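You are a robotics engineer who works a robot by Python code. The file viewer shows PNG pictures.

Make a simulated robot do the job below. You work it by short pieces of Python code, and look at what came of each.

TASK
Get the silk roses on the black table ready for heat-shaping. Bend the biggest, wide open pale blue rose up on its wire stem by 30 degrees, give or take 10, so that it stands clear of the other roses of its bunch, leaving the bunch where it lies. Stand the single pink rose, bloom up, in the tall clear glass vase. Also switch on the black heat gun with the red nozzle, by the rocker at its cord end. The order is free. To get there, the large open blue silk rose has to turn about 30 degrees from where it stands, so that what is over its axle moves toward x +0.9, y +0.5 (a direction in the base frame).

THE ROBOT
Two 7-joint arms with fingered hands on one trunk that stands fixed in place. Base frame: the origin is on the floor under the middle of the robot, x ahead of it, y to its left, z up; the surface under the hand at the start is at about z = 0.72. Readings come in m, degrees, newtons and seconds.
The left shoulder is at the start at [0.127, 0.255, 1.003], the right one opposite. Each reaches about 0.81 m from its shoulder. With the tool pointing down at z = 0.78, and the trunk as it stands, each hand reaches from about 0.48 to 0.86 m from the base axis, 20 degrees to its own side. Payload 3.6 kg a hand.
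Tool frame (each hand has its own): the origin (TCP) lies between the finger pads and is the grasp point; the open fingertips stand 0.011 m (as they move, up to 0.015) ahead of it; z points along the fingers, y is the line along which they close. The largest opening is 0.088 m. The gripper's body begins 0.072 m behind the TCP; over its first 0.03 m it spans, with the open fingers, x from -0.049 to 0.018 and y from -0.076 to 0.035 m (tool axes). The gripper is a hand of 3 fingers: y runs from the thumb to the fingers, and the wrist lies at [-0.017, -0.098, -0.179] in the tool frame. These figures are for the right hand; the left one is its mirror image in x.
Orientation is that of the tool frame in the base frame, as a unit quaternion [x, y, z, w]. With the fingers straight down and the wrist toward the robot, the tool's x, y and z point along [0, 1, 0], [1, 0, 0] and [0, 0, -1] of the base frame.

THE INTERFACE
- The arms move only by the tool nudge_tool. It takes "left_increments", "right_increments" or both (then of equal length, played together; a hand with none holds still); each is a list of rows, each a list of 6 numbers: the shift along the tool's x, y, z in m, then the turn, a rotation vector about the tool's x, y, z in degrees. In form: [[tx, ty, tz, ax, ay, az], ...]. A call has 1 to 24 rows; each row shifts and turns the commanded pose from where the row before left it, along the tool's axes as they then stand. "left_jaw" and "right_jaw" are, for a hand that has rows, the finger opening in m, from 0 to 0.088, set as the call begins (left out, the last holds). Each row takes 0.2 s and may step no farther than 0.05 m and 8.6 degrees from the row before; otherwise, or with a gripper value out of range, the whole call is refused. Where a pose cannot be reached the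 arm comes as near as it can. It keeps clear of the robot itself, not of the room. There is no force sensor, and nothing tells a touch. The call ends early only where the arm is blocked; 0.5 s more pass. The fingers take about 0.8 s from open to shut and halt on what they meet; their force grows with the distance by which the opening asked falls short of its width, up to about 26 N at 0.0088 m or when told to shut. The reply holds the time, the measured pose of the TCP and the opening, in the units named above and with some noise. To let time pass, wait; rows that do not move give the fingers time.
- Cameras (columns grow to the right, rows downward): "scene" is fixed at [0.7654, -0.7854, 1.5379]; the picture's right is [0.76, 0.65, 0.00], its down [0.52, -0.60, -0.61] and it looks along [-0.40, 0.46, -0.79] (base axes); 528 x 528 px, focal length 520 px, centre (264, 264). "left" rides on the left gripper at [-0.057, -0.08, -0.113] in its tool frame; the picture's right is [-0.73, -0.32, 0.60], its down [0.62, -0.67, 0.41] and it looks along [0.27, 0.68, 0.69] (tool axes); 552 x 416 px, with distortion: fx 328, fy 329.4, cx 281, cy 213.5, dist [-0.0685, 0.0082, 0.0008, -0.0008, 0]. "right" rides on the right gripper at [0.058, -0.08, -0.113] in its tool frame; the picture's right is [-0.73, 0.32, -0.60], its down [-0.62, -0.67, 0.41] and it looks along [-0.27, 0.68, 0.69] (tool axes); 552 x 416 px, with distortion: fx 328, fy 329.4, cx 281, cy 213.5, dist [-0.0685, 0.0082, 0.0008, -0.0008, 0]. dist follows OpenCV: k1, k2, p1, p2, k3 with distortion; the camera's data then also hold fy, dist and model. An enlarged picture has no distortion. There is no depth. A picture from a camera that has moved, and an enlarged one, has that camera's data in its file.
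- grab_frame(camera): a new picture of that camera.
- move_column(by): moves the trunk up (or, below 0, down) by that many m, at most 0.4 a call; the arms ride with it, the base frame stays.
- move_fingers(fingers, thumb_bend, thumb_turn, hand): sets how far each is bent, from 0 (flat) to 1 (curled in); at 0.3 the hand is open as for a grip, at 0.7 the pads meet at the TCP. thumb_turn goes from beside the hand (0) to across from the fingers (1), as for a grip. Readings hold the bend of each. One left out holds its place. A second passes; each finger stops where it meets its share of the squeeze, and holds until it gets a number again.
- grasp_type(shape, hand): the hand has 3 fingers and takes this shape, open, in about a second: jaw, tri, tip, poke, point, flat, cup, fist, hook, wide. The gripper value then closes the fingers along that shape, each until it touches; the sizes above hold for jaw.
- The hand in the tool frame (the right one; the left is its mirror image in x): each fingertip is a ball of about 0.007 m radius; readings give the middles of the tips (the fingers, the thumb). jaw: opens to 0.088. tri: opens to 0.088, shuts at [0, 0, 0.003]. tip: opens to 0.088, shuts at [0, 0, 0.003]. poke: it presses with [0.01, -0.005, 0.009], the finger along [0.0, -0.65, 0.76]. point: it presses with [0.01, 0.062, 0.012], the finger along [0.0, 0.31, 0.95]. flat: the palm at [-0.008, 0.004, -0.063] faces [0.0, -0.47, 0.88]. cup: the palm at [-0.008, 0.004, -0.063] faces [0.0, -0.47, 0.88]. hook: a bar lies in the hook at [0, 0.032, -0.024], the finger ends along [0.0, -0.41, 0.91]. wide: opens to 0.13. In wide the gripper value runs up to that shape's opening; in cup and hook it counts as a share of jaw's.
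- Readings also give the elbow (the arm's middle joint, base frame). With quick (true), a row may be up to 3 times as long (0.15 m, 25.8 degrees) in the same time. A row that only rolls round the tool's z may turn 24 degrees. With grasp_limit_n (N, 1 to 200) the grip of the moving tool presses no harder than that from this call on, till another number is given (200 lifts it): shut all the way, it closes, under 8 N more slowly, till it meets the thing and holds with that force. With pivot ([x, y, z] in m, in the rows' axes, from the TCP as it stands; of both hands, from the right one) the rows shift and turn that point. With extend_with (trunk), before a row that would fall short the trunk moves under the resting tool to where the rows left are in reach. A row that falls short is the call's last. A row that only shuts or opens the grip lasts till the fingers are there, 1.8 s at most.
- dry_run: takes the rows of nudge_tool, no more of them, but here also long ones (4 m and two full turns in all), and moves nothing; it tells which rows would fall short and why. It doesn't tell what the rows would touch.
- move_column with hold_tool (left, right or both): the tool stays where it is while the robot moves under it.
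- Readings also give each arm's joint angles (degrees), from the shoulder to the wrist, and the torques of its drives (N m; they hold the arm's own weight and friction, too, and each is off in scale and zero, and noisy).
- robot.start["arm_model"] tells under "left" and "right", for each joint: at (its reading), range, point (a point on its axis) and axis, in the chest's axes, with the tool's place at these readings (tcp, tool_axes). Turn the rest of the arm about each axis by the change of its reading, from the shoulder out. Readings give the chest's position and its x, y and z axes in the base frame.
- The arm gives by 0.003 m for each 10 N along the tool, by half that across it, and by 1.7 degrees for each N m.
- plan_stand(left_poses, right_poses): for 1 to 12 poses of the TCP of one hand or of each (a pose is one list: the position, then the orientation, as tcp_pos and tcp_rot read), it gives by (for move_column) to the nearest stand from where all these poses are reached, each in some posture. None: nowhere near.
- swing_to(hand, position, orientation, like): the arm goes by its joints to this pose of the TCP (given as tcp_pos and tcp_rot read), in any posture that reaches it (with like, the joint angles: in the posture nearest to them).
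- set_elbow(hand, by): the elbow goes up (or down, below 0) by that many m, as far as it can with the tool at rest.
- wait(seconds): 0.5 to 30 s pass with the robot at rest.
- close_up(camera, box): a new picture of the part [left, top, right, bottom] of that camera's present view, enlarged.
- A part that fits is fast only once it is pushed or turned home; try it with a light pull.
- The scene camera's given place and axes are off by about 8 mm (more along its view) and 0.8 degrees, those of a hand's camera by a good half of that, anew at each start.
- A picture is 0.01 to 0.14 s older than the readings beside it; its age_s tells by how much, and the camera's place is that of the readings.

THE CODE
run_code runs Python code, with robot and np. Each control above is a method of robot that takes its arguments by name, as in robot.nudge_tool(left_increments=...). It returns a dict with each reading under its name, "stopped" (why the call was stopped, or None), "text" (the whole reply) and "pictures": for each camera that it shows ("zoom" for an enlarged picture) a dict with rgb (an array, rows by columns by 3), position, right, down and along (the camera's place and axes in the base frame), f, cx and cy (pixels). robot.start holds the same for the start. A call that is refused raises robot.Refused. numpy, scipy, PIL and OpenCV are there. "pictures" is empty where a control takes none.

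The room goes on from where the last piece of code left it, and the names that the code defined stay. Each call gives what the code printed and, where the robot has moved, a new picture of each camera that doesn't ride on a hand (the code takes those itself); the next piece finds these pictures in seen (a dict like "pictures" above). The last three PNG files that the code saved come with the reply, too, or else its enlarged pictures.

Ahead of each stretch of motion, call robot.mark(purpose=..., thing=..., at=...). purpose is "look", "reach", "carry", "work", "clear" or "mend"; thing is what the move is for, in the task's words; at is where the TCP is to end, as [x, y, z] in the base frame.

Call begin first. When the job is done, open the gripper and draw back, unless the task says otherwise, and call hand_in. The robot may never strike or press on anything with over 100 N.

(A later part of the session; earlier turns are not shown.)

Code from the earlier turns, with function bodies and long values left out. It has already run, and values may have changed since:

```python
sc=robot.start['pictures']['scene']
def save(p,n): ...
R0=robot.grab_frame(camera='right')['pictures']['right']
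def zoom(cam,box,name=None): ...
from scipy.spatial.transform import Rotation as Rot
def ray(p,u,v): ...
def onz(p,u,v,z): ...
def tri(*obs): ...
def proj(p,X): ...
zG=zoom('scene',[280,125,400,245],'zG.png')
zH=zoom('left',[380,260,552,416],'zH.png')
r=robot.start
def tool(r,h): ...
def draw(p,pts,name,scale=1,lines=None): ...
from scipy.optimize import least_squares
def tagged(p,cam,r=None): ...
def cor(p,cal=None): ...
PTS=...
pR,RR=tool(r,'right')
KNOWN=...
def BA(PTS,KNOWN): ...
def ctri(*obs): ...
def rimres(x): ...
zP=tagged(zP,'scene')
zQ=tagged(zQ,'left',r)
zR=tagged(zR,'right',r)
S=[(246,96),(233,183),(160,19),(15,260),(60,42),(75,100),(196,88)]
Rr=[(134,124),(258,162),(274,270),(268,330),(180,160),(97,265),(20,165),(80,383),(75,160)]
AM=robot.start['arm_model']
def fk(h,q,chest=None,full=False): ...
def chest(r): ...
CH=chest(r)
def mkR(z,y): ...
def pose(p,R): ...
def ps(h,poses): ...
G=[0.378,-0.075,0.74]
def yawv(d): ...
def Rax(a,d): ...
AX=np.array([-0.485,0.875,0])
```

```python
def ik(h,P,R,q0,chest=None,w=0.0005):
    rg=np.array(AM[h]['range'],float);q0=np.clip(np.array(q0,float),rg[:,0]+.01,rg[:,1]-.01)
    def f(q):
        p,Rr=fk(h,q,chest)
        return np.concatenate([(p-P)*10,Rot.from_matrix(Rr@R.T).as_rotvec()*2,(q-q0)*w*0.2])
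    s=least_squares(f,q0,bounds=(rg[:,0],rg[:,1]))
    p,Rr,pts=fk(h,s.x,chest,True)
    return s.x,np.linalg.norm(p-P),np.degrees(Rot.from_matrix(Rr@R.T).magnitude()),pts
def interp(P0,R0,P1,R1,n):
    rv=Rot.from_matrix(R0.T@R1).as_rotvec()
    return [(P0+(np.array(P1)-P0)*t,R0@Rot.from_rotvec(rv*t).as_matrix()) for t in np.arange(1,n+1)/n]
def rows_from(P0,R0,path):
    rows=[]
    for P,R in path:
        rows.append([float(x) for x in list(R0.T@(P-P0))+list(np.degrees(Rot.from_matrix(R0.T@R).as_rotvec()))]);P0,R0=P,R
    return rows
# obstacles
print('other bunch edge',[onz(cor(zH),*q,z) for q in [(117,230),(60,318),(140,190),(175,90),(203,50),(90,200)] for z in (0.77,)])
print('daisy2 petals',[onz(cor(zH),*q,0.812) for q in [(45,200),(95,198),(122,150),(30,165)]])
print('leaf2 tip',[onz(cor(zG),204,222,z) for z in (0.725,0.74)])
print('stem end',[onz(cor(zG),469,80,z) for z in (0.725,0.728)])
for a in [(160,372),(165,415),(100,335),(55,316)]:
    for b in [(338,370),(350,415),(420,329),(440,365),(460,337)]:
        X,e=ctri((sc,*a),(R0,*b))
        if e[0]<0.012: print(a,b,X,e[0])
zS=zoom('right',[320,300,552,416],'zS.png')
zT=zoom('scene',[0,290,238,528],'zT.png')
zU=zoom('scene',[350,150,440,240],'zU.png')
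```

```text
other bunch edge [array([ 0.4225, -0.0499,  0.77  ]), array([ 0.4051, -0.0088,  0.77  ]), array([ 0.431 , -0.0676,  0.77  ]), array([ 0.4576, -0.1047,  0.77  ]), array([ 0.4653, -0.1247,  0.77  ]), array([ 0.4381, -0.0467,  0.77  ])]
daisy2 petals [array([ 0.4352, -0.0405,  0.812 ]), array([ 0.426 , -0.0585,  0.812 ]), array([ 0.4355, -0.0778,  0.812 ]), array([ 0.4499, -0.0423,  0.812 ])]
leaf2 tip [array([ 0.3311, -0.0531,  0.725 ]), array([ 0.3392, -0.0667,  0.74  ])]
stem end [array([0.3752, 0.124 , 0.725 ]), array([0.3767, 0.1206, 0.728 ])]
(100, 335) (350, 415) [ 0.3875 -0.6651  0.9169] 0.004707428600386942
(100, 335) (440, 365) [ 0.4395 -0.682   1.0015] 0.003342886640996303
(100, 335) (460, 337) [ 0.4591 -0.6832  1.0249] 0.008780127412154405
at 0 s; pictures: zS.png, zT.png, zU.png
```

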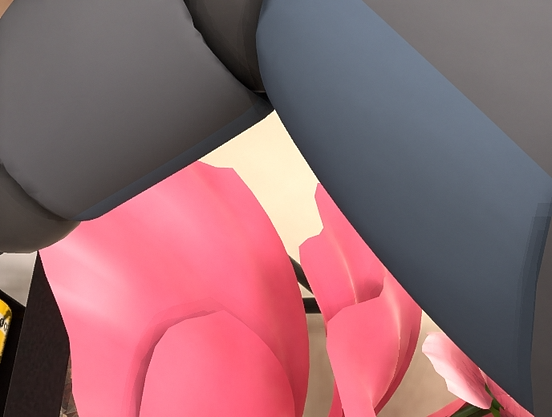

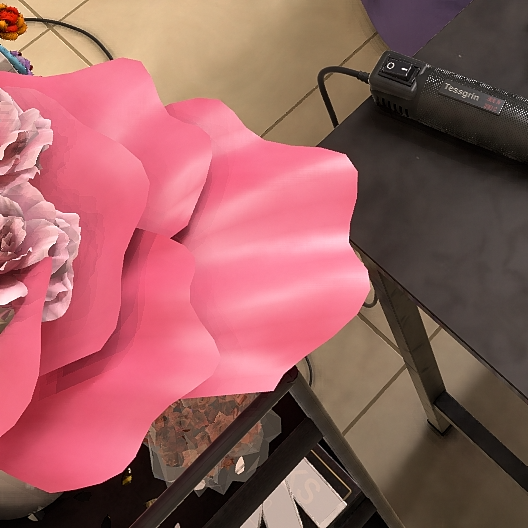

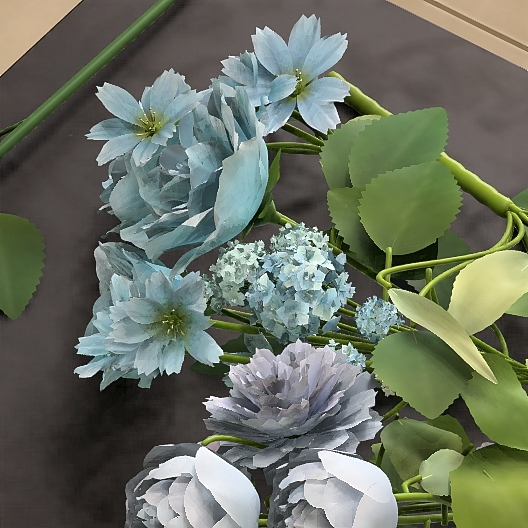

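```python
zS=tagged(zS,'right',r);zT=tagged(zT,'scene');zU=tagged(zU,'scene')
for a in [(345,153),(357,170),(350,240),(369,285),(275,390),(137,60),(212,140),(215,98),(195,260),(219,360),(148,180),(140,228),(182,238)]:
    for b in [(38,252),(68,335),(235,168),(318,183),(300,245),(210,310),(385,285),(328,325),(200,160),(228,312),(165,330),(430,335)]:
        X,e=ctri((zT,*a),(zS,*b))
        if e[0]<0.002: print(a,b,X,round(e[0],4))
qR=np.array(r['right_joint angles'])
G=np.array([0.378,-0.112,0.742]);RG=mkR([0,np.sin(np.radians(8)),-np.cos(np.radians(8))],[-1,0,0])
def follow(h,q,path,ch=None,every=2):
    for i,(P,R) in enumerate(path):
        q,e,ea,pts=ik(h,P,R,q,ch)
        if i%every==0 or i==len(path)-1: print(i,np.round(q),round(e,4),round(ea,1),'elbow',pts[3].round(2),'wrist',pts[5].round(2))
    return q
Rm=mkR([0,0,-1],[0,1,0])
path=interp(pR,RR,[0.42,-0.28,1.0],Rm,8)+interp(np.array([0.42,-0.28,1.0]),Rm,G+[0,0,0.1],RG,8)+interp(G+[0,0,0.1],RG,G,RG,2)
qG=follow('right',qR,path)
```

```text
(275, 390) (235, 168) [ 0.5397 -0.7601  0.9262] 0.0013
(137, 60) (430, 335) [ 0.4168 -0.704   1.0456] 0.0016
(212, 140) (300, 245) [ 0.4521 -0.7009  1.0012] 0.0017
(212, 140) (210, 310) [ 0.4257 -0.6956  0.9604] 0.0003
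(212, 140) (165, 330) [ 0.415  -0.692   0.9411] 0.0007
(215, 98) (210, 310) [ 0.4164 -0.6794  0.9735] 0.0014
(215, 98) (228, 312) [ 0.4182 -0.6815  0.9791] 0.0004
(195, 260) (300, 245) [ 0.4794 -0.7457  0.9735] 0.0005
(195, 260) (165, 330) [ 0.4395 -0.7412  0.8991] 0.0019
(219, 360) (318, 183) [ 0.5266 -0.7694  0.9717] 0.0004
(148, 180) (385, 285) [ 0.4529 -0.7375  1.0158] 0.0004
(148, 180) (328, 325) [ 0.4367 -0.7355  0.9905] 0.0003
(140, 228) (385, 285) [ 0.4632 -0.7552  1.0065] 0.0011
(140, 228) (328, 325) [ 0.4465 -0.754   0.9792] 0.0018
(182, 238) (210, 310) [ 0.4439 -0.7381  0.9308] 0.0017
(182, 238) (228, 312) [ 0.4458 -0.74    0.938 ] 0.0006
0 [  17.   84.   57.  120.  103. -108.   19.] 0.0 0.0 elbow [ 0.14 -0.57  0.99] wrist [ 0.28 -0.47  1.23]
2 [ 15.  86.  51. 120. 114. -97.   4.] 0.0 0.0 elbow [ 0.15 -0.57  1.01] wrist [ 0.32 -0.46  1.21]
4 [  8.  94.  47. 119. 126. -86. -16.] 0.0 0.0 elbow [ 0.15 -0.56  1.04] wrist [ 0.36 -0.44  1.2 ]
6 [ -3. 105.  47. 116. 139. -78. -40.] 0.0 0.0 elbow [ 0.18 -0.55  1.09] wrist [ 0.41 -0.4   1.19]
8 [-15. 114.  51. 116. 148. -75. -61.] 0.0 0.0 elbow [ 0.22 -0.53  1.12] wrist [ 0.45 -0.35  1.16]
10 [-27. 122.  55. 118. 151. -73. -80.] 0.0 0.0 elbow [ 0.27 -0.51  1.13] wrist [ 0.47 -0.3   1.12]
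12 [-37. 132.  60. 118. 151. -73. -97.] 0.0 0.0 elbow [ 0.32 -0.47  1.13] wrist [ 0.48 -0.23  1.08]
14 [ -45.  145.   63.  116.  147.  -74. -110.] 0.0 0.0 elbow [ 0.37 -0.41  1.12] wrist [ 0.48 -0.16  1.04]
16 [ -66.  147.   75.  116.  130.  -78. -109.] 0.0033 1.0 elbow [ 0.4  -0.4   1.03] wrist [ 0.47 -0.13  0.97]
17 [ -66.  147.   66.  116.  127.  -70. -115.] 0.0105 3.0 elbow [ 0.4  -0.4   1.03] wrist [ 0.47 -0.14  0.93]
at 0 s; pictures: none, as the robot has not moved
```

```python
rng=np.random.default_rng(0)
def allik(h,P,R,n=40,ch=None,show=True):
    rg=np.array(AM[h]['range'],float);S=[]
    for k in range(n):
        q,e,ea,pts=ik(h,np.array(P),R,rng.uniform(rg[:,0],rg[:,1]),ch,w=0.0001)
        if e<0.002 and ea<0.7 and all(np.abs(q-s[0]).max()>18 for s in S): S.append((q,pts))
    S.sort(key=lambda s:(np.sign(s[0][5]),s[1][3][2]))
    if show:
        for q,pts in S: print(np.round(q),'marg',round(min((q-rg[:,0]).min(),(rg[:,1]-q).min())),'elbow',pts[3].round(2),'wrist',pts[5].round(2))
    return S
print('B');allik('right',G,RG)
print('A');allik('right',G,mkR([0,0.14,-1],[1,0,0]))
for psi in (-40,0,40):
    print('vaseB',psi);allik('right',[0.693,-0.486,1.18],mkR(yawv(psi),yawv(psi-90)),n=25)
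```

```text
B
[  71.   28.  -64.  113.  103. -108.  -97.] marg 7 elbow [ 0.37 -0.38  0.85] wrist [ 0.48 -0.12  0.92]
[ 64.  25. -56. 113. -81. 115.  84.] marg 0 elbow [ 0.36 -0.36  0.82] wrist [ 0.48 -0.12  0.92]
[ 85.  32. -81. 113. -69.  94.  79.] marg 21 elbow [ 0.39 -0.4   0.91] wrist [ 0.48 -0.12  0.92]
[ 101.   32. -100.  113.  -60.   81.   72.] marg 31 elbow [ 0.41 -0.4   0.97] wrist [ 0.48 -0.12  0.92]
[ 139.    8. -147.  113.  -15.   52.   33.] marg 0 elbow [ 0.4  -0.28  1.15] wrist [ 0.48 -0.12  0.92]
A
vaseB -40
[ 90.  -0.   8.  73. -81. -75. 122.] marg 23 elbow [ 0.44 -0.26  0.94] wrist [ 0.62 -0.3   1.16]
[ 95.  24. -30.  73. -46. -99. 133.] marg 16 elbow [ 0.42 -0.37  0.97] wrist [ 0.62 -0.3   1.16]
[  96.  -16.   34.   73. -106.  -57.  123.] marg 7 elbow [ 0.43 -0.18  0.97] wrist [ 0.62 -0.3   1.16]
[ -47.  141.   75.   73.   16. -110.  171.] marg 1 elbow [ 0.37 -0.43  1.11] wrist [ 0.62 -0.3   1.16]
[ 149.  -20.  137.   73.  124.  -47. -167.] marg 3 elbow [ 0.36 -0.17  1.19] wrist [ 0.62 -0.3   1.16]
[ 153.   26. -147.   73.   51.  -97. -169.] marg 0 elbow [ 0.34 -0.38  1.2 ] wrist [ 0.62 -0.3   1.16]
[ 89.   7.  -1.  73. 108.  82. -57.] marg 30 elbow [ 0.43 -0.29  0.94] wrist [ 0.62 -0.3   1.16]
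[ 94. -12.  27.  73.  81.  62. -58.] marg 11 elbow [ 0.43 -0.2   0.96] wrist [ 0.62 -0.3   1.16]
[103. -23.  50.  73.  58.  48. -52.] marg 0 elbow [ 0.42 -0.15  1.  ] wrist [ 0.62 -0.3   1.16]
[ 133.   39. -105.   73. -164.  110.   -9.] marg 0 elbow [ 0.37 -0.43  1.11] wrist [ 0.62 -0.3   1.16]
[ -34.  147.   50.   73. -144.  104.    4.] marg 0 elbow [ 0.35 -0.41  1.16] wrist [ 0.62 -0.3   1.16]
[ 152.   27. -144.   73. -132.   98.   10.] marg 3 elbow [ 0.34 -0.38  1.19] wrist [ 0.62 -0.3   1.16]
vaseB 0
[ 79.  21.   5.  98. -17. -75. 100.] marg 40 elbow [ 0.4  -0.37  0.9 ] wrist [ 0.51 -0.39  1.16]
[101. -20.  52.  98. -36. -51.  49.] marg 3 elbow [ 0.43 -0.17  0.99] wrist [ 0.51 -0.39  1.16]
[135.  64. -99.  98.  20. -73. 164.] marg 8 elbow [ 0.27 -0.52  1.08] wrist [ 0.51 -0.39  1.16]
[-28. 119.  59.  98.  24. -69. 172.] marg 0 elbow [ 0.26 -0.52  1.12] wrist [ 0.51 -0.39  1.16]
[ 79.  22.   4.  98. 164.  75. -80.] marg 0 elbow [ 0.4  -0.37  0.9 ] wrist [ 0.51 -0.39  1.16]
[ 129.   64.  -90.   98. -161.   74.  -19.] marg 3 elbow [ 0.28 -0.52  1.07] wrist [ 0.51 -0.39  1.16]
[ -50.  116.   89.   98. -161.   73.  -19.] marg 3 elbow [ 0.28 -0.52  1.07] wrist [ 0.51 -0.39  1.16]
[ -25.  120.   55.   98. -155.   69.   -6.] marg 9 elbow [ 0.26 -0.51  1.12] wrist [ 0.51 -0.39  1.16]
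[  -3.  142.   12.   98. -145.   54.   22.] marg 5 elbow [ 0.24 -0.44  1.23] wrist [ 0.51 -0.39  1.16]
vaseB 40
[ 80.  35.  14.  85.  43. -70.  73.] marg 45 elbow [ 0.37 -0.44  0.92] wrist [ 0.49 -0.53  1.16]
[107.  73. -60.  85.  71. -31. 104.] marg 59 elbow [ 0.24 -0.55  1.02] wrist [ 0.49 -0.53  1.16]
[-36. 106.  72.  85.  76. -21. 111.] marg 30 elbow [ 0.22 -0.55  1.06] wrist [ 0.49 -0.53  1.16]
[ 156.   73. -123.   85.   78.  -17.  113.] marg 14 elbow [ 0.22 -0.55  1.08] wrist [ 0.49 -0.53  1.16]
[  -1.  121.   15.   85.  -49.   -2. -101.] marg 26 elbow [ 0.2  -0.52  1.16] wrist [ 0.49 -0.53  1.16]
[170.  15. 145.  85. -61. -48. -35.] marg 0 elbow [ 0.28 -0.35  1.26] wrist [ 0.49 -0.53  1.16]
[  78.   47.    1.   85. -127.   59.  -97.] marg 37 elbow [ 0.33 -0.48  0.93] wrist [ 0.49 -0.53  1.16]
[  85.   64.  -26.   85. -115.   43.  -84.] marg 49 elbow [ 0.27 -0.53  0.97] wrist [ 0.49 -0.53  1.16]
[  98.   71.  -47.   85. -111.   35.  -79.] marg 53 elbow [ 0.25 -0.54  1.  ] wrist [ 0.49 -0.53  1.16]
[ -50.  105.   89.   85. -105.   24.  -72.] marg 16 elbow [ 0.23 -0.55  1.05] wrist [ 0.49 -0.53  1.16]
[ 140.   75. -103.   85. -104.   22.  -70.] marg 30 elbow [ 0.22 -0.55  1.06] wrist [ 0.49 -0.53  1.16]
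[ -12.  111.   39.   85. -101.   11.  -62.] marg 36 elbow [ 0.21 -0.54  1.11] wrist [ 0.49 -0.53  1.16]
[ 127.   -6.   86.   85.  159.   84. -172.] marg 0 elbow [ 0.42 -0.25  1.11] wrist [ 0.49 -0.53  1.16]
[  -2.  119.   18.   85. -141.    1.  -11.] marg 23 elbow [ 0.2  -0.52  1.15] wrist [ 0.49 -0.53  1.16]
[  -1.  120.   17.   85. -164.    1.   13.] marg 0 elbow [ 0.2  -0.52  1.15] wrist [ 0.49 -0.53  1.16]
at 0 s; pictures: none, as the robot has not moved
```

```python
RA=mkR([0,0.14,-1],[1,0,0])
for psi in (-60,-40,-20,0,20):
    print(psi,ps('right',[([0.693,-0.486,z],mkR(yawv(psi),yawv(psi+90))) for z in (0.97,1.2)]),ps('right',[(G,RA)]+[([0.693,-0.486,z],mkR(yawv(psi),yawv(psi+90))) for z in (0.97,1.2)]))
for psi in (-40,-10):
    print('vaseA',psi);allik('right',[0.693,-0.486,1.18],mkR(yawv(psi),yawv(psi+90)),n=25)
def swingpath(h,q0,q1,n=10):
    for t in np.linspace(0,1,n+1):
        q=np.array(q0)+(np.array(q1)-np.array(q0))*t;P,R,pts=fk(h,q,full=True)
        print(round(t,2),'tcp',P.round(3),'z',R[:,2].round(2),'elbow',pts[3].round(2),'wrist',pts[5].round(2))
qpre,e,ea,_=ik('right',G+[0,-0.015,0.12],RG,[101,32,-100,113,-60,81,72]);print(qpre,e,ea)
swingpath('right',qR,qpre)
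o=robot.dry_run(right_increments=rows_from(pR,RR,path));print(o['text'])
```

```text
-60 by: 0.0 by: 0.1
-40 by: 0.0 by: 0.1
-20 by: 0.0 by: 0.1
0 by: -0.1 by: 0.1
20 by: None by: None
vaseA -40
[  90.   11.   24.   93.   14.  -81. -113.] marg 34 elbow [ 0.43 -0.33  0.94] wrist [ 0.49 -0.45  1.2 ]
[ 100.   -5.   44.   93.   -2.  -83. -134.] marg 18 elbow [ 0.44 -0.25  0.99] wrist [ 0.49 -0.45  1.2 ]
[116.  68. -66.  93.  48. -44. -51.] marg 51 elbow [ 0.27 -0.53  1.04] wrist [ 0.49 -0.45  1.2 ]
[ 170.   62. -139.   93.   45.  -25.  -22.] marg 0 elbow [ 0.22 -0.52  1.14] wrist [ 0.49 -0.45  1.2 ]
[ -9. 118.  39.  93.  45. -25. -20.] marg 29 elbow [ 0.22 -0.52  1.14] wrist [ 0.49 -0.45  1.2 ]
[  4. 140.   5.  93.  -4. -14.  53.] marg 7 elbow [ 0.21 -0.45  1.23] wrist [ 0.49 -0.45  1.2 ]
[  5. 147.  -3.  93. -25. -16.  83.] marg 0 elbow [ 0.21 -0.43  1.25] wrist [ 0.49 -0.45  1.2 ]
[  89.   13.   22.   93. -164.   80.   70.] marg 0 elbow [ 0.42 -0.34  0.94] wrist [ 0.49 -0.45  1.2 ]
[ -66.  113.  117.   93. -132.   44.  128.] marg 0 elbow [ 0.27 -0.53  1.04] wrist [ 0.49 -0.45  1.2 ]
[ -19.  114.   55.   93. -132.   30.  150.] marg 22 elbow [ 0.23 -0.53  1.11] wrist [ 0.49 -0.45  1.2 ]
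[159. -13. 122.  93. 137.  57. -15.] marg 10 elbow [ 0.33 -0.21  1.24] wrist [ 0.49 -0.45  1.2 ]
[  5. 147.  -3.  93. 155.  16. -97.] marg 0 elbow [ 0.21 -0.43  1.25] wrist [ 0.49 -0.45  1.2 ]
vaseA -10
[  90.   34.   15.   74.   64.  -82. -118.] marg 33 elbow [ 0.38 -0.44  0.96] wrist [ 0.5  -0.55  1.2 ]
[ 100.   64.  -38.   74.  106.  -49. -115.] marg 57 elbow [ 0.28 -0.53  1.01] wrist [ 0.5  -0.55  1.2 ]
[ -66.  111.  118.   74.  119.  -41. -120.] marg 0 elbow [ 0.26 -0.54  1.03] wrist [ 0.5  -0.55  1.2 ]
[ -45.  109.   88.   74.  135.  -35. -127.] marg 21 elbow [ 0.24 -0.54  1.06] wrist [ 0.5  -0.55  1.2 ]
[  -1.  133.    2.   74. -128.  -37.  172.] marg 0 elbow [ 0.22 -0.48  1.2 ] wrist [ 0.5  -0.55  1.2 ]
[152.   4. 115.  74. -52. -91. 172.] marg 0 elbow [ 0.36 -0.3   1.21] wrist [ 0.5  -0.55  1.2 ]
[ 90.  54. -14.  74. -90.  61.  67.] marg 54 elbow [ 0.32 -0.5   0.98] wrist [ 0.5  -0.55  1.2 ]
[118.  70. -68.  74. -57.  40.  59.] marg 52 elbow [ 0.26 -0.54  1.04] wrist [ 0.5  -0.55  1.2 ]
[-36. 110.  75.  74. -37.  33.  48.] marg 30 elbow [ 0.24 -0.54  1.08] wrist [ 0.5  -0.55  1.2 ]
[ 169.   64. -144.   74.   -0.   29.   24.] marg 1 elbow [ 0.22 -0.53  1.13] wrist [ 0.5  -0.55  1.2 ]
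[132.  -0.  87.  74. 158. 104.  10.] marg 6 elbow [ 0.41 -0.28  1.14] wrist [ 0.5  -0.55  1.2 ]
[ -3. 147. -16.  74.  77.  51. -17.] marg 0 elbow [ 0.24 -0.43  1.24] wrist [ 0.5  -0.55  1.2 ]
[113.4471  35.8234 -91.0078 115.6282 -45.6473  90.1338  77.2527] 4.807182930413697e-07 5.980144949767518e-05
0.0 tcp [ 0.367 -0.462  1.061] z [ 0.  0. -1.] elbow [ 0.14 -0.57  0.99] wrist [ 0.27 -0.48  1.24]
0.1 tcp [ 0.454 -0.466  1.073] z [ 0.33  0.11 -0.94] elbow [ 0.16 -0.56  0.97] wrist [ 0.3  -0.49  1.21]
0.2 tcp [ 0.526 -0.463  1.1  ] z [ 0.62  0.16 -0.77] elbow [ 0.18 -0.56  0.95] wrist [ 0.34 -0.49  1.18]
0.3 tcp [ 0.578 -0.436  1.137] z [ 0.83  0.2  -0.53] elbow [ 0.21 -0.55  0.93] wrist [ 0.38 -0.47  1.15]
0.4 tcp [ 0.603 -0.376  1.176] z [ 0.92  0.31 -0.25] elbow [ 0.24 -0.54  0.92] wrist [ 0.41 -0.44  1.13]
0.5 tcp [ 0.593 -0.284  1.203] z [ 0.87  0.5  -0.02] elbow [ 0.27 -0.52  0.92] wrist [ 0.45 -0.39  1.11]
0.6 tcp [ 0.549 -0.176  1.197] z [0.67 0.74 0.07] elbow [ 0.31 -0.5   0.93] wrist [ 0.47 -0.34  1.1 ]
0.7 tcp [ 0.48  -0.081  1.145] z [ 0.38  0.93 -0.04] elbow [ 0.34 -0.48  0.94] wrist [ 0.48 -0.28  1.09]
0.8 tcp [ 0.411 -0.032  1.05 ] z [ 0.08  0.93 -0.36] elbow [ 0.36 -0.46  0.97] wrist [ 0.49 -0.22  1.08]
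0.9 tcp [ 0.371 -0.049  0.94 ] z [-0.07  0.66 -0.75] elbow [ 0.38 -0.44  1.  ] wrist [ 0.48 -0.17  1.06]
1.0 tcp [ 0.378 -0.127  0.862] z [ 0.    0.14 -0.99] elbow [ 0.4  -0.41  1.04] wrist [ 0.48 -0.14  1.04]
right hand would fall short: row 16, 17, 18 (row 16: joint 2 at its end (1 is at the shoulder); short by 0.006 m and 2.0 degrees; another posture of the arm reaches the last pose; with extend_with the robot looks for a place from which the rows are in reach)
right fingertips at the last pose, as now bent (base frame): [[0.326, -0.122, 0.739], [0.326, -0.102, 0.742], [0.428, -0.113, 0.742]]
at 0 s; pictures: scene
```

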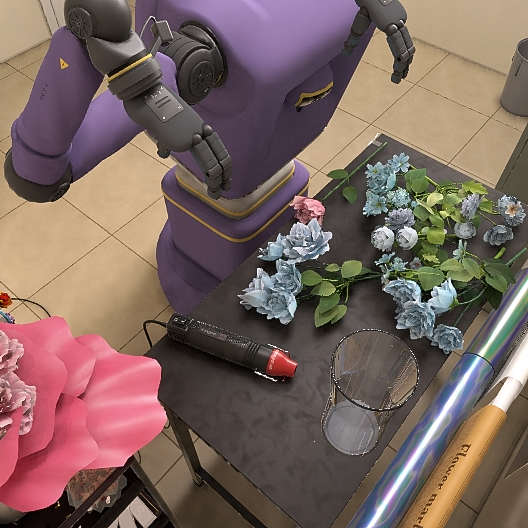

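```python
G=np.array([0.378,-0.110,0.742])
for lean in (0,8,15):
    RA=mkR([-np.sin(np.radians(lean)),0,-np.cos(np.radians(lean))],[1,0,0])
    print(lean,ps('right',[(G,RA),(G+[0,-0.03,0.1],RA)]))
RA=mkR([-0.1,0,-1],[1,0,0])
Rb=mkR([0,0,-1],yawv(119))
poses=[(G,RA),(G+[0,-0.03,0.1],RA)]+[([0.693,-0.486,z],mkR(yawv(-40),yawv(50))) for z in (0.97,1.21)]+[([0.445,-0.28,0.80],Rax(AX,-15)@Rb),([0.49,-0.255,0.87],Rax(AX,15)@Rb),([0.38,-0.536,0.78],mkR([0,0,-1],yawv(60)))]
print(ps('right',poses))
```

```text
0 by: 0.2
8 by: 0.1
15 by: 0.1
by: 0.1
at 0 s; pictures: scene
```

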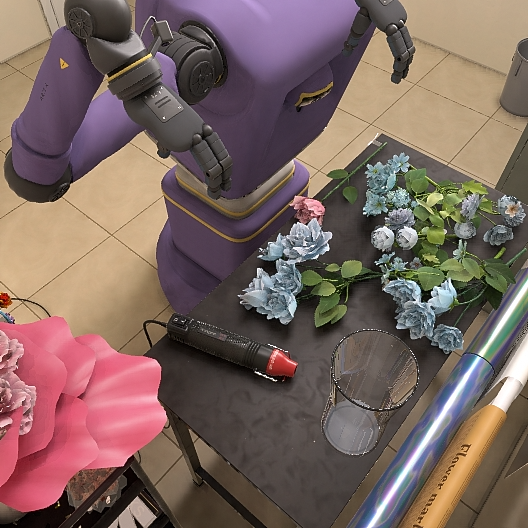

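```python
RA0=mkR([0,0,-1],[1,0,0])
print(ps('right',[(G,RA0),(G+[0,-0.03,0.1],RA0)]+poses[2:]))
```

```text
by: 0.2
at 0 s; pictures: scene
```

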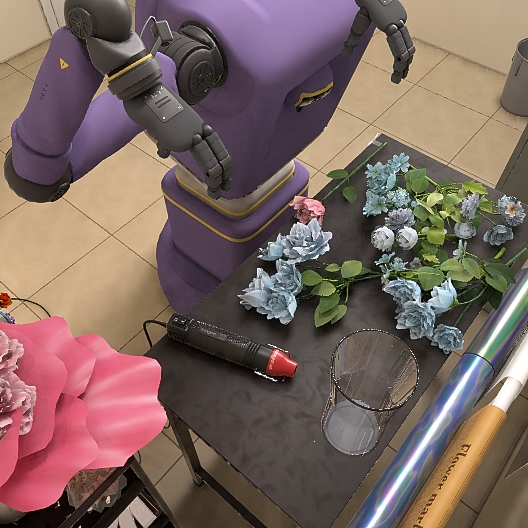

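```python
robot.mark(purpose='reach',thing='single pink rose',at=[0.378,-0.110,0.742])
def show(r):
    for k in ('time_s','stopped','right_tcp_pos','right_tcp_rot','right_width','right_bend','right_joint angles','right_elbow','left_tcp_pos','chest position'): print(k,r.get(k))
r=robot.move_column(by=0.2);print(r['text']);CH=chest(r)
def grab(cam):
    o=robot.grab_frame(camera=cam);return tagged(o['pictures'][cam],cam,o if cam+'_tcp_pos' in o else r)
def zm(cam,box,name=None):
    o=robot.close_up(camera=cam,box=box);p=tagged(o['pictures']['zoom'],cam,o if cam+'_tcp_pos' in o else r)
    if name: save(p,name)
    return p
L1=grab('left');R1=grab('right');save(L1,'L1.png');save(R1,'R1.png')
```

```text
time_s: 3.0
left_tcp_pos: [0.4076, -0.077, 1.2385]
left_tcp_rot: [0.707, 0.707, -0.001, 0.0]
left_width: 0.0881
left_shape: jaw
left_bend: [0.3, 0.3, 0.97]
left_fingertips: [[-0.0104, 0.0507, 0.0031], [0.0097, 0.0504, 0.0026], [0.0003, -0.0507, 0.0001]]
left_joint angles: [112.3, -3.9, -65.7, 93.9, 69.5, -115.4, 88.9]
left_joint torques: [12.32, 2.27, 6.2, 0.17, -0.31, 0.03, 0.09]
left_elbow: [0.3489, 0.2059, 1.3092]
right_tcp_pos: [0.3696, -0.4635, 1.2567]
right_tcp_rot: [0.707, 0.707, -0.003, -0.001]
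right_width: 0.0876
right_shape: jaw
right_bend: [0.3, 0.3, 0.97]
right_fingertips: [[0.01, 0.0516, 0.0033], [-0.0096, 0.0508, 0.0035], [0.0003, -0.051, 0.001]]
right_joint angles: [26.0, 94.8, 23.6, 111.4, 96.8, -95.2, 23.2]
right_joint torques: [5.12, 9.47, 4.75, -1.04, -0.08, 0.44, 0.18]
right_elbow: [0.0664, -0.5643, 1.2523]
trunk travel left (down, up): [-0.35, 0.407]
chest position: [0.0394, -0.0033, 1.207]
chest axes: [[0.9954, 0.0002, -0.0962], [0.0, 1.0, 0.0016], [0.0962, -0.0016, 0.9954]]
at 3 s; pictures: scene, L1.png, R1.png
```

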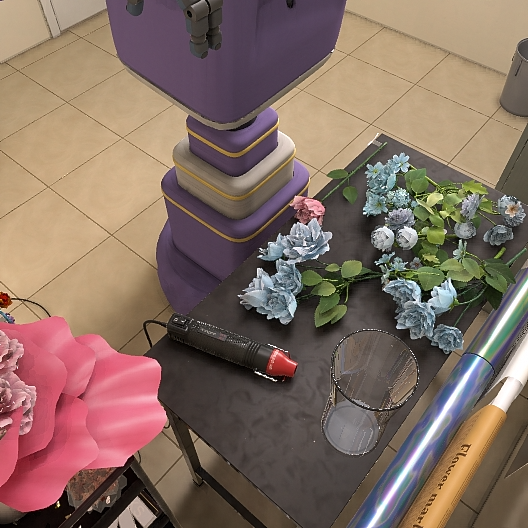

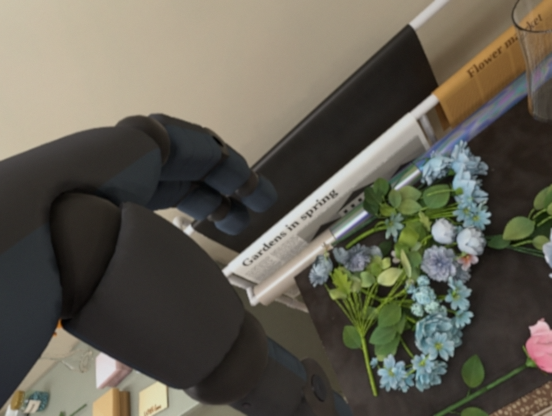

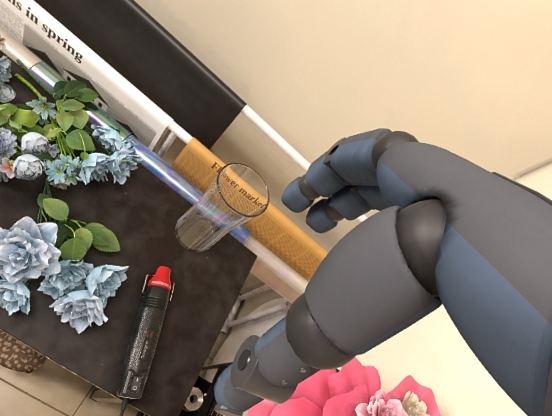

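```python
from scipy.interpolate import CubicSpline, PchipInterpolator
from scipy.spatial.transform import Slerp, RotationSpline
def smooth(way,step=0.04,ang=7.0,nmin=2,ease=True):
    # way: list of (P,R), first is the present pose
    Ps=np.array([w[0] for w in way],float);Rs=Rot.from_matrix(np.array([w[1] for w in way]))
    d=[max(np.linalg.norm(Ps[i+1]-Ps[i])/step,np.degrees((Rs[i].inv()*Rs[i+1]).magnitude())/ang,1e-3) for i in range(len(way)-1)]
    s=np.concatenate([[0],np.cumsum(d)])
    fp=PchipInterpolator(s,Ps) if len(way)>2 else (lambda t:Ps[0]+np.outer(t/s[-1],Ps[1]-Ps[0]))
    fr=Slerp(s,Rs)
    tt=np.linspace(0,s[-1],400);PP=fp(tt);RR_=fr(tt)
    c=np.maximum(np.linalg.norm(np.diff(PP,axis=0),axis=1)/step,np.degrees((RR_[:-1].inv()*RR_[1:]).magnitude())/ang)
    c=np.concatenate([[0],np.cumsum(c)])
    n=max(nmin,int(np.ceil(c[-1]+(1 if ease else 0))))
    w=np.ones(n)
    if ease and n>2: w[0]=0.6;w[-1]=0.4
    u=np.cumsum(w)/w.sum()*c[-1];t=np.clip(np.interp(u,c,tt),0,s[-1])
    return list(zip(fp(t),fr(t).as_matrix()))
def cur(h='right'): return tool(r,h)
P0,R0_=cur()
RA=mkR([-0.07,0,-1],[1,0,0])
PRE=G+np.array([0.004,0,0.075])
p1=smooth([(P0,R0_),(np.array([0.385,-0.25,1.03]),RA),(np.array([0.384,-0.125,0.89]),RA),(PRE,RA)],step=0.045)
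print(len(p1));q=follow('right',r['right_joint angles'],p1+interp(PRE,RA,G,RA,2))
RV=mkR(yawv(-40)+[0,0,-0.1],yawv(50))
V=np.array([0.693,-0.486,0])
p2=smooth([(G,RA),(G+[0,0,0.1],RA),(np.array([0.48,-0.27,1.08]),interp(G,RA,G,RV,2)[0][1]),(V+[-0.05,0.05,1.21],RV),(V+[0,0,1.21],RV),(V+[0,0,0.975],RV)],step=0.045)
print(len(p2));q=follow('right',q,p2)
full=[p1[i] for i in (3,6,9,len(p1)-1)]+[(G,RA)]+p2[1::2]
print(robot.dry_run(right_increments=rows_from(P0,R0_,full))['text'])
```

```text
14
0 [ 25.  94.  22. 116.  95. -93.  27.] 0.0 0.0 elbow [ 0.07 -0.57  1.24] wrist [ 0.28 -0.46  1.42]
2 [ 18.  95.  18. 129.  90. -83.  41.] 0.0 0.0 elbow [ 0.07 -0.57  1.25] wrist [ 0.29 -0.4   1.36]
4 [ -2. 108.  21. 139.  82. -66.  60.] 0.0 0.0 elbow [ 0.1  -0.55  1.31] wrist [ 0.29 -0.34  1.29]
6 [-26. 123.  29. 143.  65. -57.  86.] 0.0 0.0 elbow [ 0.17 -0.51  1.35] wrist [ 0.3  -0.28  1.23]
8 [-48. 138.  39. 142.  50. -60. 110.] 0.0 0.0 elbow [ 0.26 -0.45  1.34] wrist [ 0.3  -0.22  1.17]
10 [-66. 147.  47. 136.  41. -66. 118.] 0.0096 2.3 elbow [ 0.32 -0.41  1.27] wrist [ 0.3  -0.17  1.11]
12 [-66. 147.  35. 132.  29. -49. 125.] 0.0631 10.7 elbow [ 0.32 -0.41  1.27] wrist [ 0.32 -0.21  1.07]
14 [-66. 147.  28. 129.  22. -41. 130.] 0.1 13.5 elbow [ 0.32 -0.41  1.27] wrist [ 0.32 -0.23  1.04]
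15 [-66. 147.  25. 128.  18. -38. 133.] 0.1277 14.9 elbow [ 0.32 -0.42  1.27] wrist [ 0.32 -0.25  1.03]
25
0 [-66. 147.  27. 129.  21. -40. 131.] 0.1082 14.0 elbow [ 0.32 -0.42  1.27] wrist [ 0.32 -0.24  1.04]
2 [-66. 147.  38. 134.  31. -53. 123.] 0.0549 10.4 elbow [ 0.32 -0.41  1.27] wrist [ 0.31 -0.2   1.08]
4 [-66. 147.  50. 138.  40. -73. 107.] 0.0227 5.9 elbow [ 0.32 -0.41  1.28] wrist [ 0.3  -0.16  1.12]
6 [-61. 147.  53. 138.  43. -84.  94.] 0.0 0.0 elbow [ 0.31 -0.41  1.3 ] wrist [ 0.3  -0.16  1.16]
8 [-50. 139.  48. 138.  42. -80.  76.] 0.0 0.0 elbow [ 0.27 -0.45  1.33] wrist [ 0.32 -0.2   1.19]
10 [-41. 132.  43. 135.  36. -74.  59.] 0.0 0.0 elbow [ 0.23 -0.47  1.35] wrist [ 0.34 -0.24  1.22]
12 [-34. 128.  37. 129.  30. -65.  43.] 0.0 0.0 elbow [ 0.2  -0.49  1.35] wrist [ 0.36 -0.28  1.24]
14 [-31. 124.  33. 120.  21. -53.  31.] 0.0 0.0 elbow [ 0.19 -0.5   1.34] wrist [ 0.4  -0.33  1.26]
16 [-35. 122.  32. 107.   6. -38.  27.] 0.0 0.0 elbow [ 0.19 -0.51  1.33] wrist [ 0.44 -0.39  1.25]
18 [-46. 124.  39.  85.  -3. -22.  33.] 0.0 0.0 elbow [ 0.22 -0.5   1.31] wrist [ 0.5  -0.45  1.24]
20 [-62. 121.  48.  85. -21. -28.  44.] 0.0 0.0 elbow [ 0.23 -0.51  1.26] wrist [ 0.5  -0.45  1.16]
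22 [-66. 132.  29.  80. -36. -40.  73.] 0.0 0.0 elbow [ 0.27 -0.48  1.25] wrist [ 0.5  -0.45  1.07]
24 [-66. 147.   6.  78. -31. -50.  94.] 0.0155 2.9 elbow [ 0.31 -0.42  1.26] wrist [ 0.49 -0.45  1.03]
right hand would fall short: row 4, 5, 6, 7, 8, 17 (row 4: joint 1, 2 at its end (1 is at the shoulder); short by 0.114 m and 0.0 degrees; another posture of the arm reaches the last pose; with extend_with the robot looks for a place from which the rows are in reach)
right fingertips at the last pose, as now bent (base frame): [[0.728, -0.446, 0.987], [0.73, -0.448, 1.007], [0.662, -0.524, 0.997]]
at 3 s; pictures: scene
```

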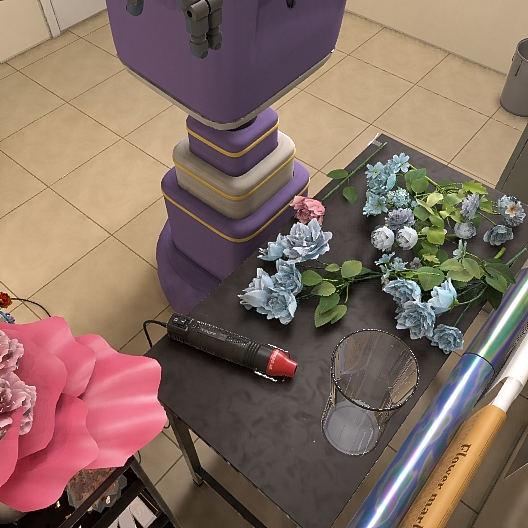

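```python
print('G');allik('right',G,RA,n=40)
print('pre');allik('right',G+[0.004,-0.0,0.11],RA,n=30)
print('vase low');allik('right',V+[0,0,0.975],RV,n=30)
```

```text
G
[ -0.   7. -31. 111. -15. -74.  33.] marg 30 elbow [ 0.05 -0.28  0.89] wrist [ 0.29 -0.13  0.93]
[-11. -23.  -8. 111. -23. -63.  -2.] marg 0 elbow [ 0.   -0.13  0.92] wrist [ 0.29 -0.13  0.93]
[ 19.  26. -57. 111.  -3. -79.  61.] marg 33 elbow [ 0.14 -0.37  0.93] wrist [ 0.29 -0.13  0.93]
[ 49.  33. -94. 111.   9. -78.  91.] marg 33 elbow [ 0.25 -0.4   1.  ] wrist [ 0.29 -0.13  0.93]
[  77.   23. -128.  111.   19.  -71.  120.] marg 19 elbow [ 0.33 -0.36  1.1 ] wrist [ 0.29 -0.13  0.93]
[  71.   27. -120.  111. -163.   73.  -67.] marg 1 elbow [ 0.31 -0.38  1.07] wrist [ 0.29 -0.13  0.93]
pre
[ -5. -23. -15. 127. -27. -86.  -3.] marg 0 elbow [ 0.03 -0.13  0.92] wrist [ 0.3  -0.13  1.04]
[ 32.  29. -60. 127.   9. -98.  65.] marg 17 elbow [ 0.2  -0.39  0.96] wrist [ 0.3  -0.13  1.04]
[ 66.  36. -96. 127.  24. -89.  95.] marg 17 elbow [ 0.29 -0.41  1.07] wrist [ 0.3  -0.13  1.04]
[ 102.   20. -134.  127.   34.  -70.  128.] marg 13 elbow [ 0.36 -0.34  1.22] wrist [ 0.3  -0.13  1.04]
[  65.   36.  -95.  127. -156.   89.  -86.] marg 8 elbow [ 0.29 -0.41  1.07] wrist [ 0.3  -0.13  1.04]
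[  94.   26. -126.  127. -147.   76.  -61.] marg 17 elbow [ 0.34 -0.37  1.18] wrist [ 0.3  -0.13  1.04]
[ 112.    9. -146.  127. -145.   61.  -38.] marg 1 elbow [ 0.36 -0.29  1.27] wrist [ 0.3  -0.13  1.04]
vase low
[  33.   26.    1.   73.   41.  -18. -104.] marg 49 elbow [ 0.21 -0.39  0.97] wrist [ 0.5  -0.45  1.01]
[ 34.  35. -12.  73.  25. -13. -75.] marg 58 elbow [ 0.21 -0.43  0.99] wrist [ 0.5  -0.45  1.01]
[  58.  -10.   67.   73.   33.  -52. -172.] marg 0 elbow [ 0.31 -0.23  1.02] wrist [ 0.5  -0.45  1.01]
[ 44.  49. -41.  73. -30. -14.   3.] marg 71 elbow [ 0.21 -0.48  1.05] wrist [ 0.5  -0.45  1.01]
[ 57.  55. -66.  73. -44. -21.  33.] marg 71 elbow [ 0.22 -0.5   1.09] wrist [ 0.5  -0.45  1.01]
[  79.   56. -102.   73.  -47.  -30.   55.] marg 45 elbow [ 0.24 -0.5   1.14] wrist [ 0.5  -0.45  1.01]
[ 90.  -8. 121.  73.   7. -64. 150.] marg 15 elbow [ 0.36 -0.24  1.16] wrist [ 0.5  -0.45  1.01]
[  92.   53. -125.   73.  -45.  -37.   66.] marg 22 elbow [ 0.26 -0.49  1.18] wrist [ 0.5  -0.45  1.01]
[102.   4. 147.  73.  -8. -64. 129.] marg 0 elbow [ 0.37 -0.29  1.22] wrist [ 0.5  -0.45  1.01]
[  39.    6.   30.   73. -134.   35.   38.] marg 29 elbow [ 0.25 -0.3   0.96] wrist [ 0.5  -0.45  1.01]
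[  55.   -9.   63.   73. -145.   50.   11.] marg 14 elbow [ 0.3  -0.23  1.02] wrist [ 0.5  -0.45  1.01]
[ 40.  45. -31.  73. 164.  12. 162.] marg 0 elbow [ 0.21 -0.47  1.03] wrist [ 0.5  -0.45  1.01]
[  57.   55.  -66.   73.  136.   21. -147.] marg 25 elbow [ 0.22 -0.5   1.09] wrist [ 0.5  -0.45  1.01]
[  86.   55. -115.   73.  134.   34. -119.] marg 30 elbow [ 0.25 -0.5   1.16] wrist [ 0.5  -0.45  1.01]
at 3 s; pictures: none, as the robot has not moved
```

```python
PRE=G+np.array([0.004,0.0,0.12])
qpre,e,ea,pts=ik('right',PRE,RA,[40,32,-70,127,13,-97,72]);print(qpre,e,ea,pts[3])
swingpath('right',r['right_joint angles'],qpre)
q=follow('right',qpre,interp(PRE,RA,G,RA,4))
q=follow('right',q,p2)
```

```text
[ 40.9951  32.4126 -67.7549 127.9028  14.3974 -98.1052  72.8083] 6.928898354539185e-08 2.3621336219091478e-05 [ 0.2263 -0.4008  0.9864]
0.0 tcp [ 0.366 -0.463  1.259] z [-0. -0. -1.] elbow [ 0.07 -0.57  1.25] wrist [ 0.27 -0.48  1.44]
0.1 tcp [ 0.387 -0.472  1.197] z [-0.08  0.03 -1.  ] elbow [ 0.08 -0.57  1.22] wrist [ 0.3  -0.48  1.38]
0.2 tcp [ 0.403 -0.467  1.134] z [-0.15  0.05 -0.99] elbow [ 0.1  -0.57  1.18] wrist [ 0.33 -0.48  1.33]
0.3 tcp [ 0.415 -0.45   1.074] z [-0.21  0.06 -0.98] elbow [ 0.11 -0.56  1.15] wrist [ 0.36 -0.46  1.27]
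0.4 tcp [ 0.424 -0.422  1.019] z [-0.25  0.05 -0.97] elbow [ 0.13 -0.55  1.12] wrist [ 0.37 -0.42  1.22]
0.5 tcp [ 0.428 -0.384  0.971] z [-0.28  0.03 -0.96] elbow [ 0.15 -0.53  1.09] wrist [ 0.38 -0.38  1.17]
0.6 tcp [ 0.429 -0.338  0.931] z [-0.28  0.01 -0.96] elbow [ 0.17 -0.51  1.06] wrist [ 0.38 -0.33  1.13]
0.7 tcp [ 0.425 -0.285  0.9  ] z [-0.26 -0.02 -0.97] elbow [ 0.18 -0.49  1.04] wrist [ 0.38 -0.28  1.1 ]
0.8 tcp [ 0.416 -0.229  0.878] z [-0.21 -0.03 -0.98] elbow [ 0.2  -0.46  1.02] wrist [ 0.36 -0.23  1.07]
0.9 tcp [ 0.402 -0.17   0.866] z [-0.15 -0.03 -0.99] elbow [ 0.21 -0.43  1.  ] wrist [ 0.33 -0.17  1.06]
1.0 tcp [ 0.382 -0.11   0.862] z [-0.07 -0.   -1.  ] elbow [ 0.23 -0.4   0.99] wrist [ 0.3  -0.13  1.05]
0 [ 39.  33. -70. 124.  11. -93.  73.] 0.0 0.0 elbow [ 0.22 -0.4   0.98] wrist [ 0.3  -0.13  1.02]
2 [ 35.  32. -73. 116.   5. -84.  75.] 0.0 0.0 elbow [ 0.2  -0.4   0.97] wrist [ 0.29 -0.13  0.96]
3 [ 33.  32. -75. 111.   3. -79.  76.] 0.0 0.0 elbow [ 0.19 -0.4   0.96] wrist [ 0.29 -0.13  0.93]
0 [ 34.  32. -74. 116.   5. -83.  76.] 0.0 0.0 elbow [ 0.2  -0.4   0.97] wrist [ 0.29 -0.13  0.95]
2 [ 41.  32. -70. 128.  12. -98.  72.] 0.0 0.0 elbow [ 0.22 -0.4   0.98] wrist [ 0.29 -0.12  1.04]
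4 [  51.   33.  -69.  135.   15. -110.   63.] 0.0 0.0 elbow [ 0.26 -0.4   1.02] wrist [ 0.29 -0.13  1.1 ]
6 [  60.   39.  -66.  138.   21. -113.   51.] 0.0 0.0 elbow [ 0.28 -0.43  1.07] wrist [ 0.3  -0.16  1.16]
8 [  68.   48.  -63.  138.   25. -107.   37.] 0.0 0.0 elbow [ 0.26 -0.47  1.11] wrist [ 0.32 -0.2   1.19]
10 [ 74.  56. -62. 135.  25. -97.  22.] 0.0 0.0 elbow [ 0.24 -0.5   1.15] wrist [ 0.34 -0.24  1.22]
12 [ 78.  62. -62. 129.  24. -83.   7.] 0.0 0.0 elbow [ 0.22 -0.52  1.17] wrist [ 0.36 -0.28  1.24]
14 [ 80.  66. -62. 120.  23. -67.  -7.] 0.0 0.0 elbow [ 0.21 -0.53  1.18] wrist [ 0.4  -0.33  1.26]
16 [ 81.  67. -64. 107.  21. -46. -20.] 0.0 0.0 elbow [ 0.2  -0.53  1.18] wrist [ 0.44 -0.39  1.25]
18 [ 85.  63. -68.  85.  28. -29. -32.] 0.0 0.0 elbow [ 0.22 -0.52  1.19] wrist [ 0.5  -0.45  1.24]
20 [ 68.  61. -60.  85.   9. -24. -18.] 0.0 0.0 elbow [ 0.21 -0.52  1.14] wrist [ 0.5  -0.45  1.16]
22 [ 51.  55. -47.  80. -10. -19. -10.] 0.0 0.0 elbow [ 0.21 -0.5   1.08] wrist [ 0.5  -0.45  1.07]
24 [ 41.  47. -36.  73. -23. -13.  -8.] 0.0 0.0 elbow [ 0.21 -0.47  1.04] wrist [ 0.5  -0.45  1.01]
at 3 s; pictures: none, as the robot has not moved
```

```python
PRE=G+np.array([0.006,0.0,0.155])
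qpre,e,ea,pts=ik('right',PRE,RA,[44,33,-68,131,16,-103,72]);print(qpre,e,ea,pts[3])
robot.mark(purpose='reach',thing='single pink rose',at=[float(x) for x in G])
r=robot.swing_to(hand='right',position=[float(x) for x in PRE],orientation=pose(PRE,RA)[3:],like=[float(x) for x in qpre]);show(r);CH=chest(r)
R2=grab('right');draw(cor(R2),np.array([G,[0.3778,-0.0744,0.739],[0.3777,-0.1405,0.744],[0.4246,-0.0887,0.7258]]),'R2.png',2)
```

```text
[  44.6968   31.6624  -65.5124  131.0929   19.0591 -103.4692   72.747 ] 8.44149590789027e-08 4.571274370452052e-05 [ 0.242  -0.3975  0.9973]
time_s 7.3
stopped None
right_tcp_pos [0.3853, -0.1095, 0.8966]
right_tcp_rot [0.707, 0.707, -0.027, -0.024]
right_width 0.0876
right_bend [0.3, 0.3, 0.97]
right_joint angles [42.7, 31.0, -63.7, 131.8, 17.6, -104.7, 71.1]
right_elbow [0.2361, -0.3929, 0.9906]
left_tcp_pos [0.4067, -0.0755, 1.2399]
chest position [0.0391, -0.0013, 1.2074]
at 7 s; pictures: scene, R2.png
```

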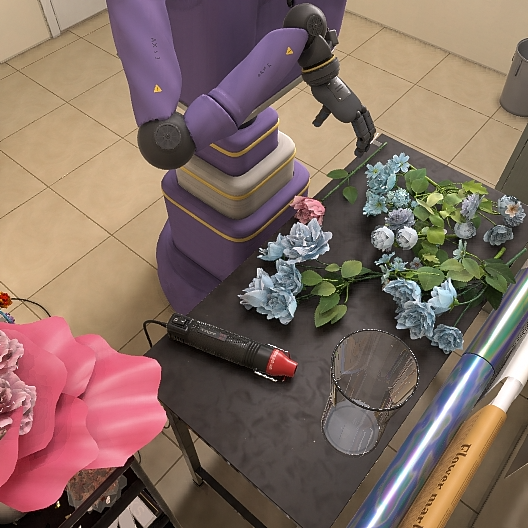

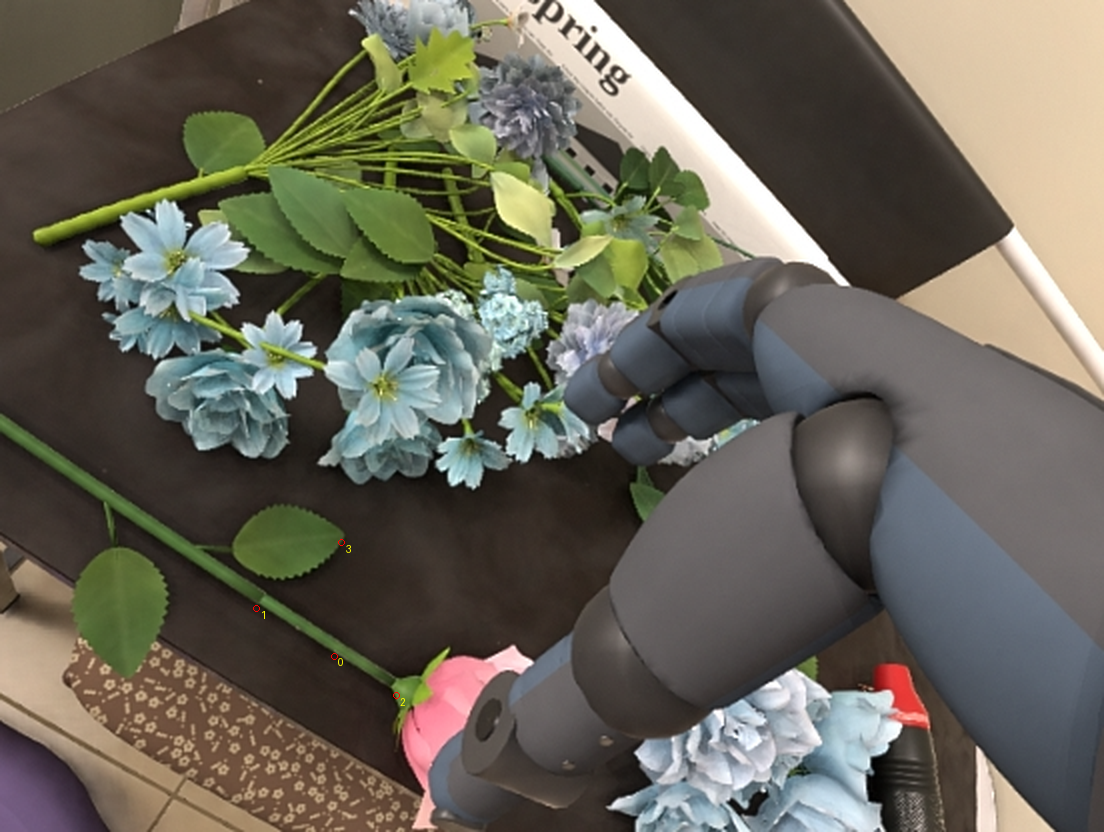

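```python
zV=zm('right',[30,230,240,390],'zV.png')
zW=zm('right',[280,320,500,416],'zW.png')
```

```text
at 7 s; pictures: zV.png, zW.png
```

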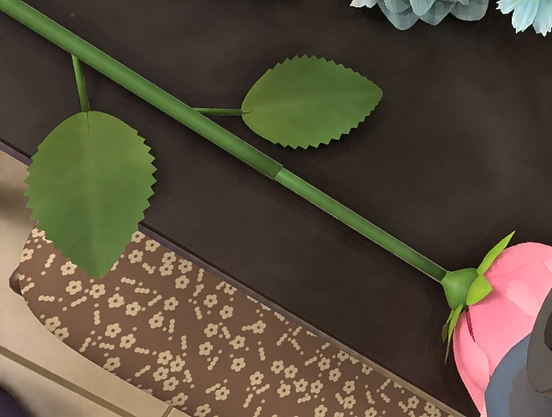

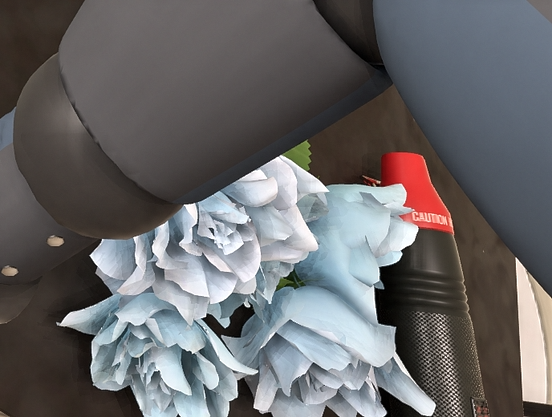

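```python
PTS['junction'].append((zV,279,174));PTS['leaf tip'].append((zV,383,93));PTS['leaf base'].append((zV,243,112));PTS['calyx'].append((zV,444,277));PTS['daisy2'].append((R2,192.5,193.5))
PTS['leaf2tip']=[(zG,204,222),(zV,100,278)]
PTS['leaf2base']=[(zG,300,213),(zV,87,112),(zH,166,405)]
PTS['pA']=[(zP,246,96),(zR,134,124),(zQ,458,172)]
PTS['leafAtip']=[(zP,402,245),(zQ,219,197),(zR,197,97)]
PTS['bluec']=[(zP,75,100),(zR,97,265),(zW,232,222)]
PTS['lbase']=[(zP,288,280),(zQ,396,200)]
ZT=BA(PTS,KNOWN)
```

```text
scene [ 0.0021 -0.004  -0.0007] [-0.8125 -0.6931 -1.0989]
left [0.0019 0.0051 0.0086] [-0.3209  0.2635  0.2821]
right [ 0.0023 -0.0041 -0.0053] [-0.0646  0.1672  0.3868]
table 0.7226405091046646 cost 16.32847135847676
I [ 0.3782 -0.537   0.7737] [0. 0.]
O [ 0.3669 -0.5407  0.7706] [0.0001 0.0001]
t_spot1 [ 0.3786 -0.4822  0.7227] [0.0003 0.0003]
t_spot2 [ 0.4157 -0.5694  0.722 ] [0.0003 0.0003]
T [ 0.4118 -0.5257  0.77  ] [0.0001 0.0001]
leaftipB [ 0.5511 -0.3871  0.7451] [0.0001 0.0001]
junction [ 0.3808 -0.0733  0.737 ] [0.0001 0.0004 0.0004]
leaf tip [ 0.4276 -0.0875  0.7233] [0.0004 0.0007 0.0003]
leaf base [ 0.3931 -0.053   0.7277] [0.     0.0003 0.0003]
leaf joint [ 0.3839 -0.0413  0.7356] [0. 0.]
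calyx [ 0.3801 -0.1386  0.7407] [0.0002 0.0005 0.0003]
daisy2 [ 0.4488 -0.058   0.81  ] [0.0001 0.0001 0.0002]
pinkfl [ 0.5377 -0.1719  0.7927] [0.0002 0.0002]
daisy3 [ 0.5793 -0.2227  0.7962] [0.0001 0.0001]
daisy4 [ 0.6766 -0.1103  0.7839] [0.0001 0.0001]
t_spot3 [ 0.6628 -0.5414  0.723 ] [0.0002 0.0002]
leaf2tip [ 0.3342 -0.0517  0.7227] [0.0001 0.0001]
leaf2base [ 0.3693 -0.0175  0.7254] [0.0005 0.0002 0.0003]
pA [ 0.4787 -0.2531  0.8202] [0.0003 0.0007 0.0005]
leafAtip [ 0.5381 -0.2338  0.7659] [0.0004 0.0002 0.0003]
bluec [ 0.4301 -0.2808  0.805 ] [0.0018 0.0008 0.0013]
lbase [ 0.5125 -0.2636  0.7544] [0. 0.]
[ 1.3549 -0.9078]
[ 5.2619 -0.2041]
[-5.8125  1.9657]
[-12.6361  -2.932 ]
[1.3216 2.2003]
[-7.1719 -2.8367]
[-10.9397  -4.092 ]
[ -4.2182 -10.6876]
[-6.9827 -2.5243]
at 7 s; pictures: none, as the robot has not moved
```

```python
G=np.array([0.3805,-0.111,0.7395])
CMD={}
def go(way,jaw=None,h='right',step=0.04,ang=7.0,dry=False,start=None,nmin=2,**kw):
    global r,CH
    P0,R0=start if start is not None else tool(r,h)
    path=smooth([(P0,R0)]+[(np.array(p,float),R) for p,R in way],step=step,ang=ang,nmin=nmin)
    rows=rows_from(P0,R0,path)
    if dry:
        print(len(rows),robot.dry_run(**{h+'_increments':rows})['text']);return path
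    a={h+'_increments':rows};a.update(kw)
    if jaw is not None: a[h+'_jaw']=jaw
    r=robot.nudge_tool(**a);CH=chest(r)
    P,R=tool(r,h);print('rows',len(rows),'t',r['time_s'],'stopped',r['stopped'],'pos',P,'err',P-path[-1][0],'ang',round(np.degrees(Rot.from_matrix(R@path[-1][1].T).magnitude()),2),'w',r[h+'_width'],'q',r[h+'_joint angles'],'elbow',r[h+'_elbow'])
    CMD[h]=path[-1]
    return path
go([(G,RA)],dry=True,step=0.03)
go([(G,RA)],jaw=0.04,step=0.03)
R3=grab('right');draw(cor(R3),np.array([G,[0.3808,-0.0733,0.737],[0.3801,-0.1386,0.7407]]),'R3.png',2)
zX=zm('scene',[285,140,385,240],'zX.png')
print(r['right_fingertips'])
```

```text
7 every row is in reach
right fingertips at the last pose, as now bent (base frame): [[0.43, -0.101, 0.733], [0.43, -0.121, 0.733], [0.329, -0.111, 0.742]]
rows 7 t 9.1 stopped None pos [ 0.3795 -0.1098  0.7389] err [-0.001   0.0012 -0.0006] ang 0.21 w 0.0388 q [30.3, 31.5, -72.2, 111.3, 1.2, -78.8, 74.7] elbow [0.1802, -0.3977, 0.956]
[[0.0099, 0.0274, 0.0028], [-0.0105, 0.0269, 0.0033], [-0.0004, -0.0266, 0.0022]]
at 9 s; pictures: scene, R3.png, zX.png
```

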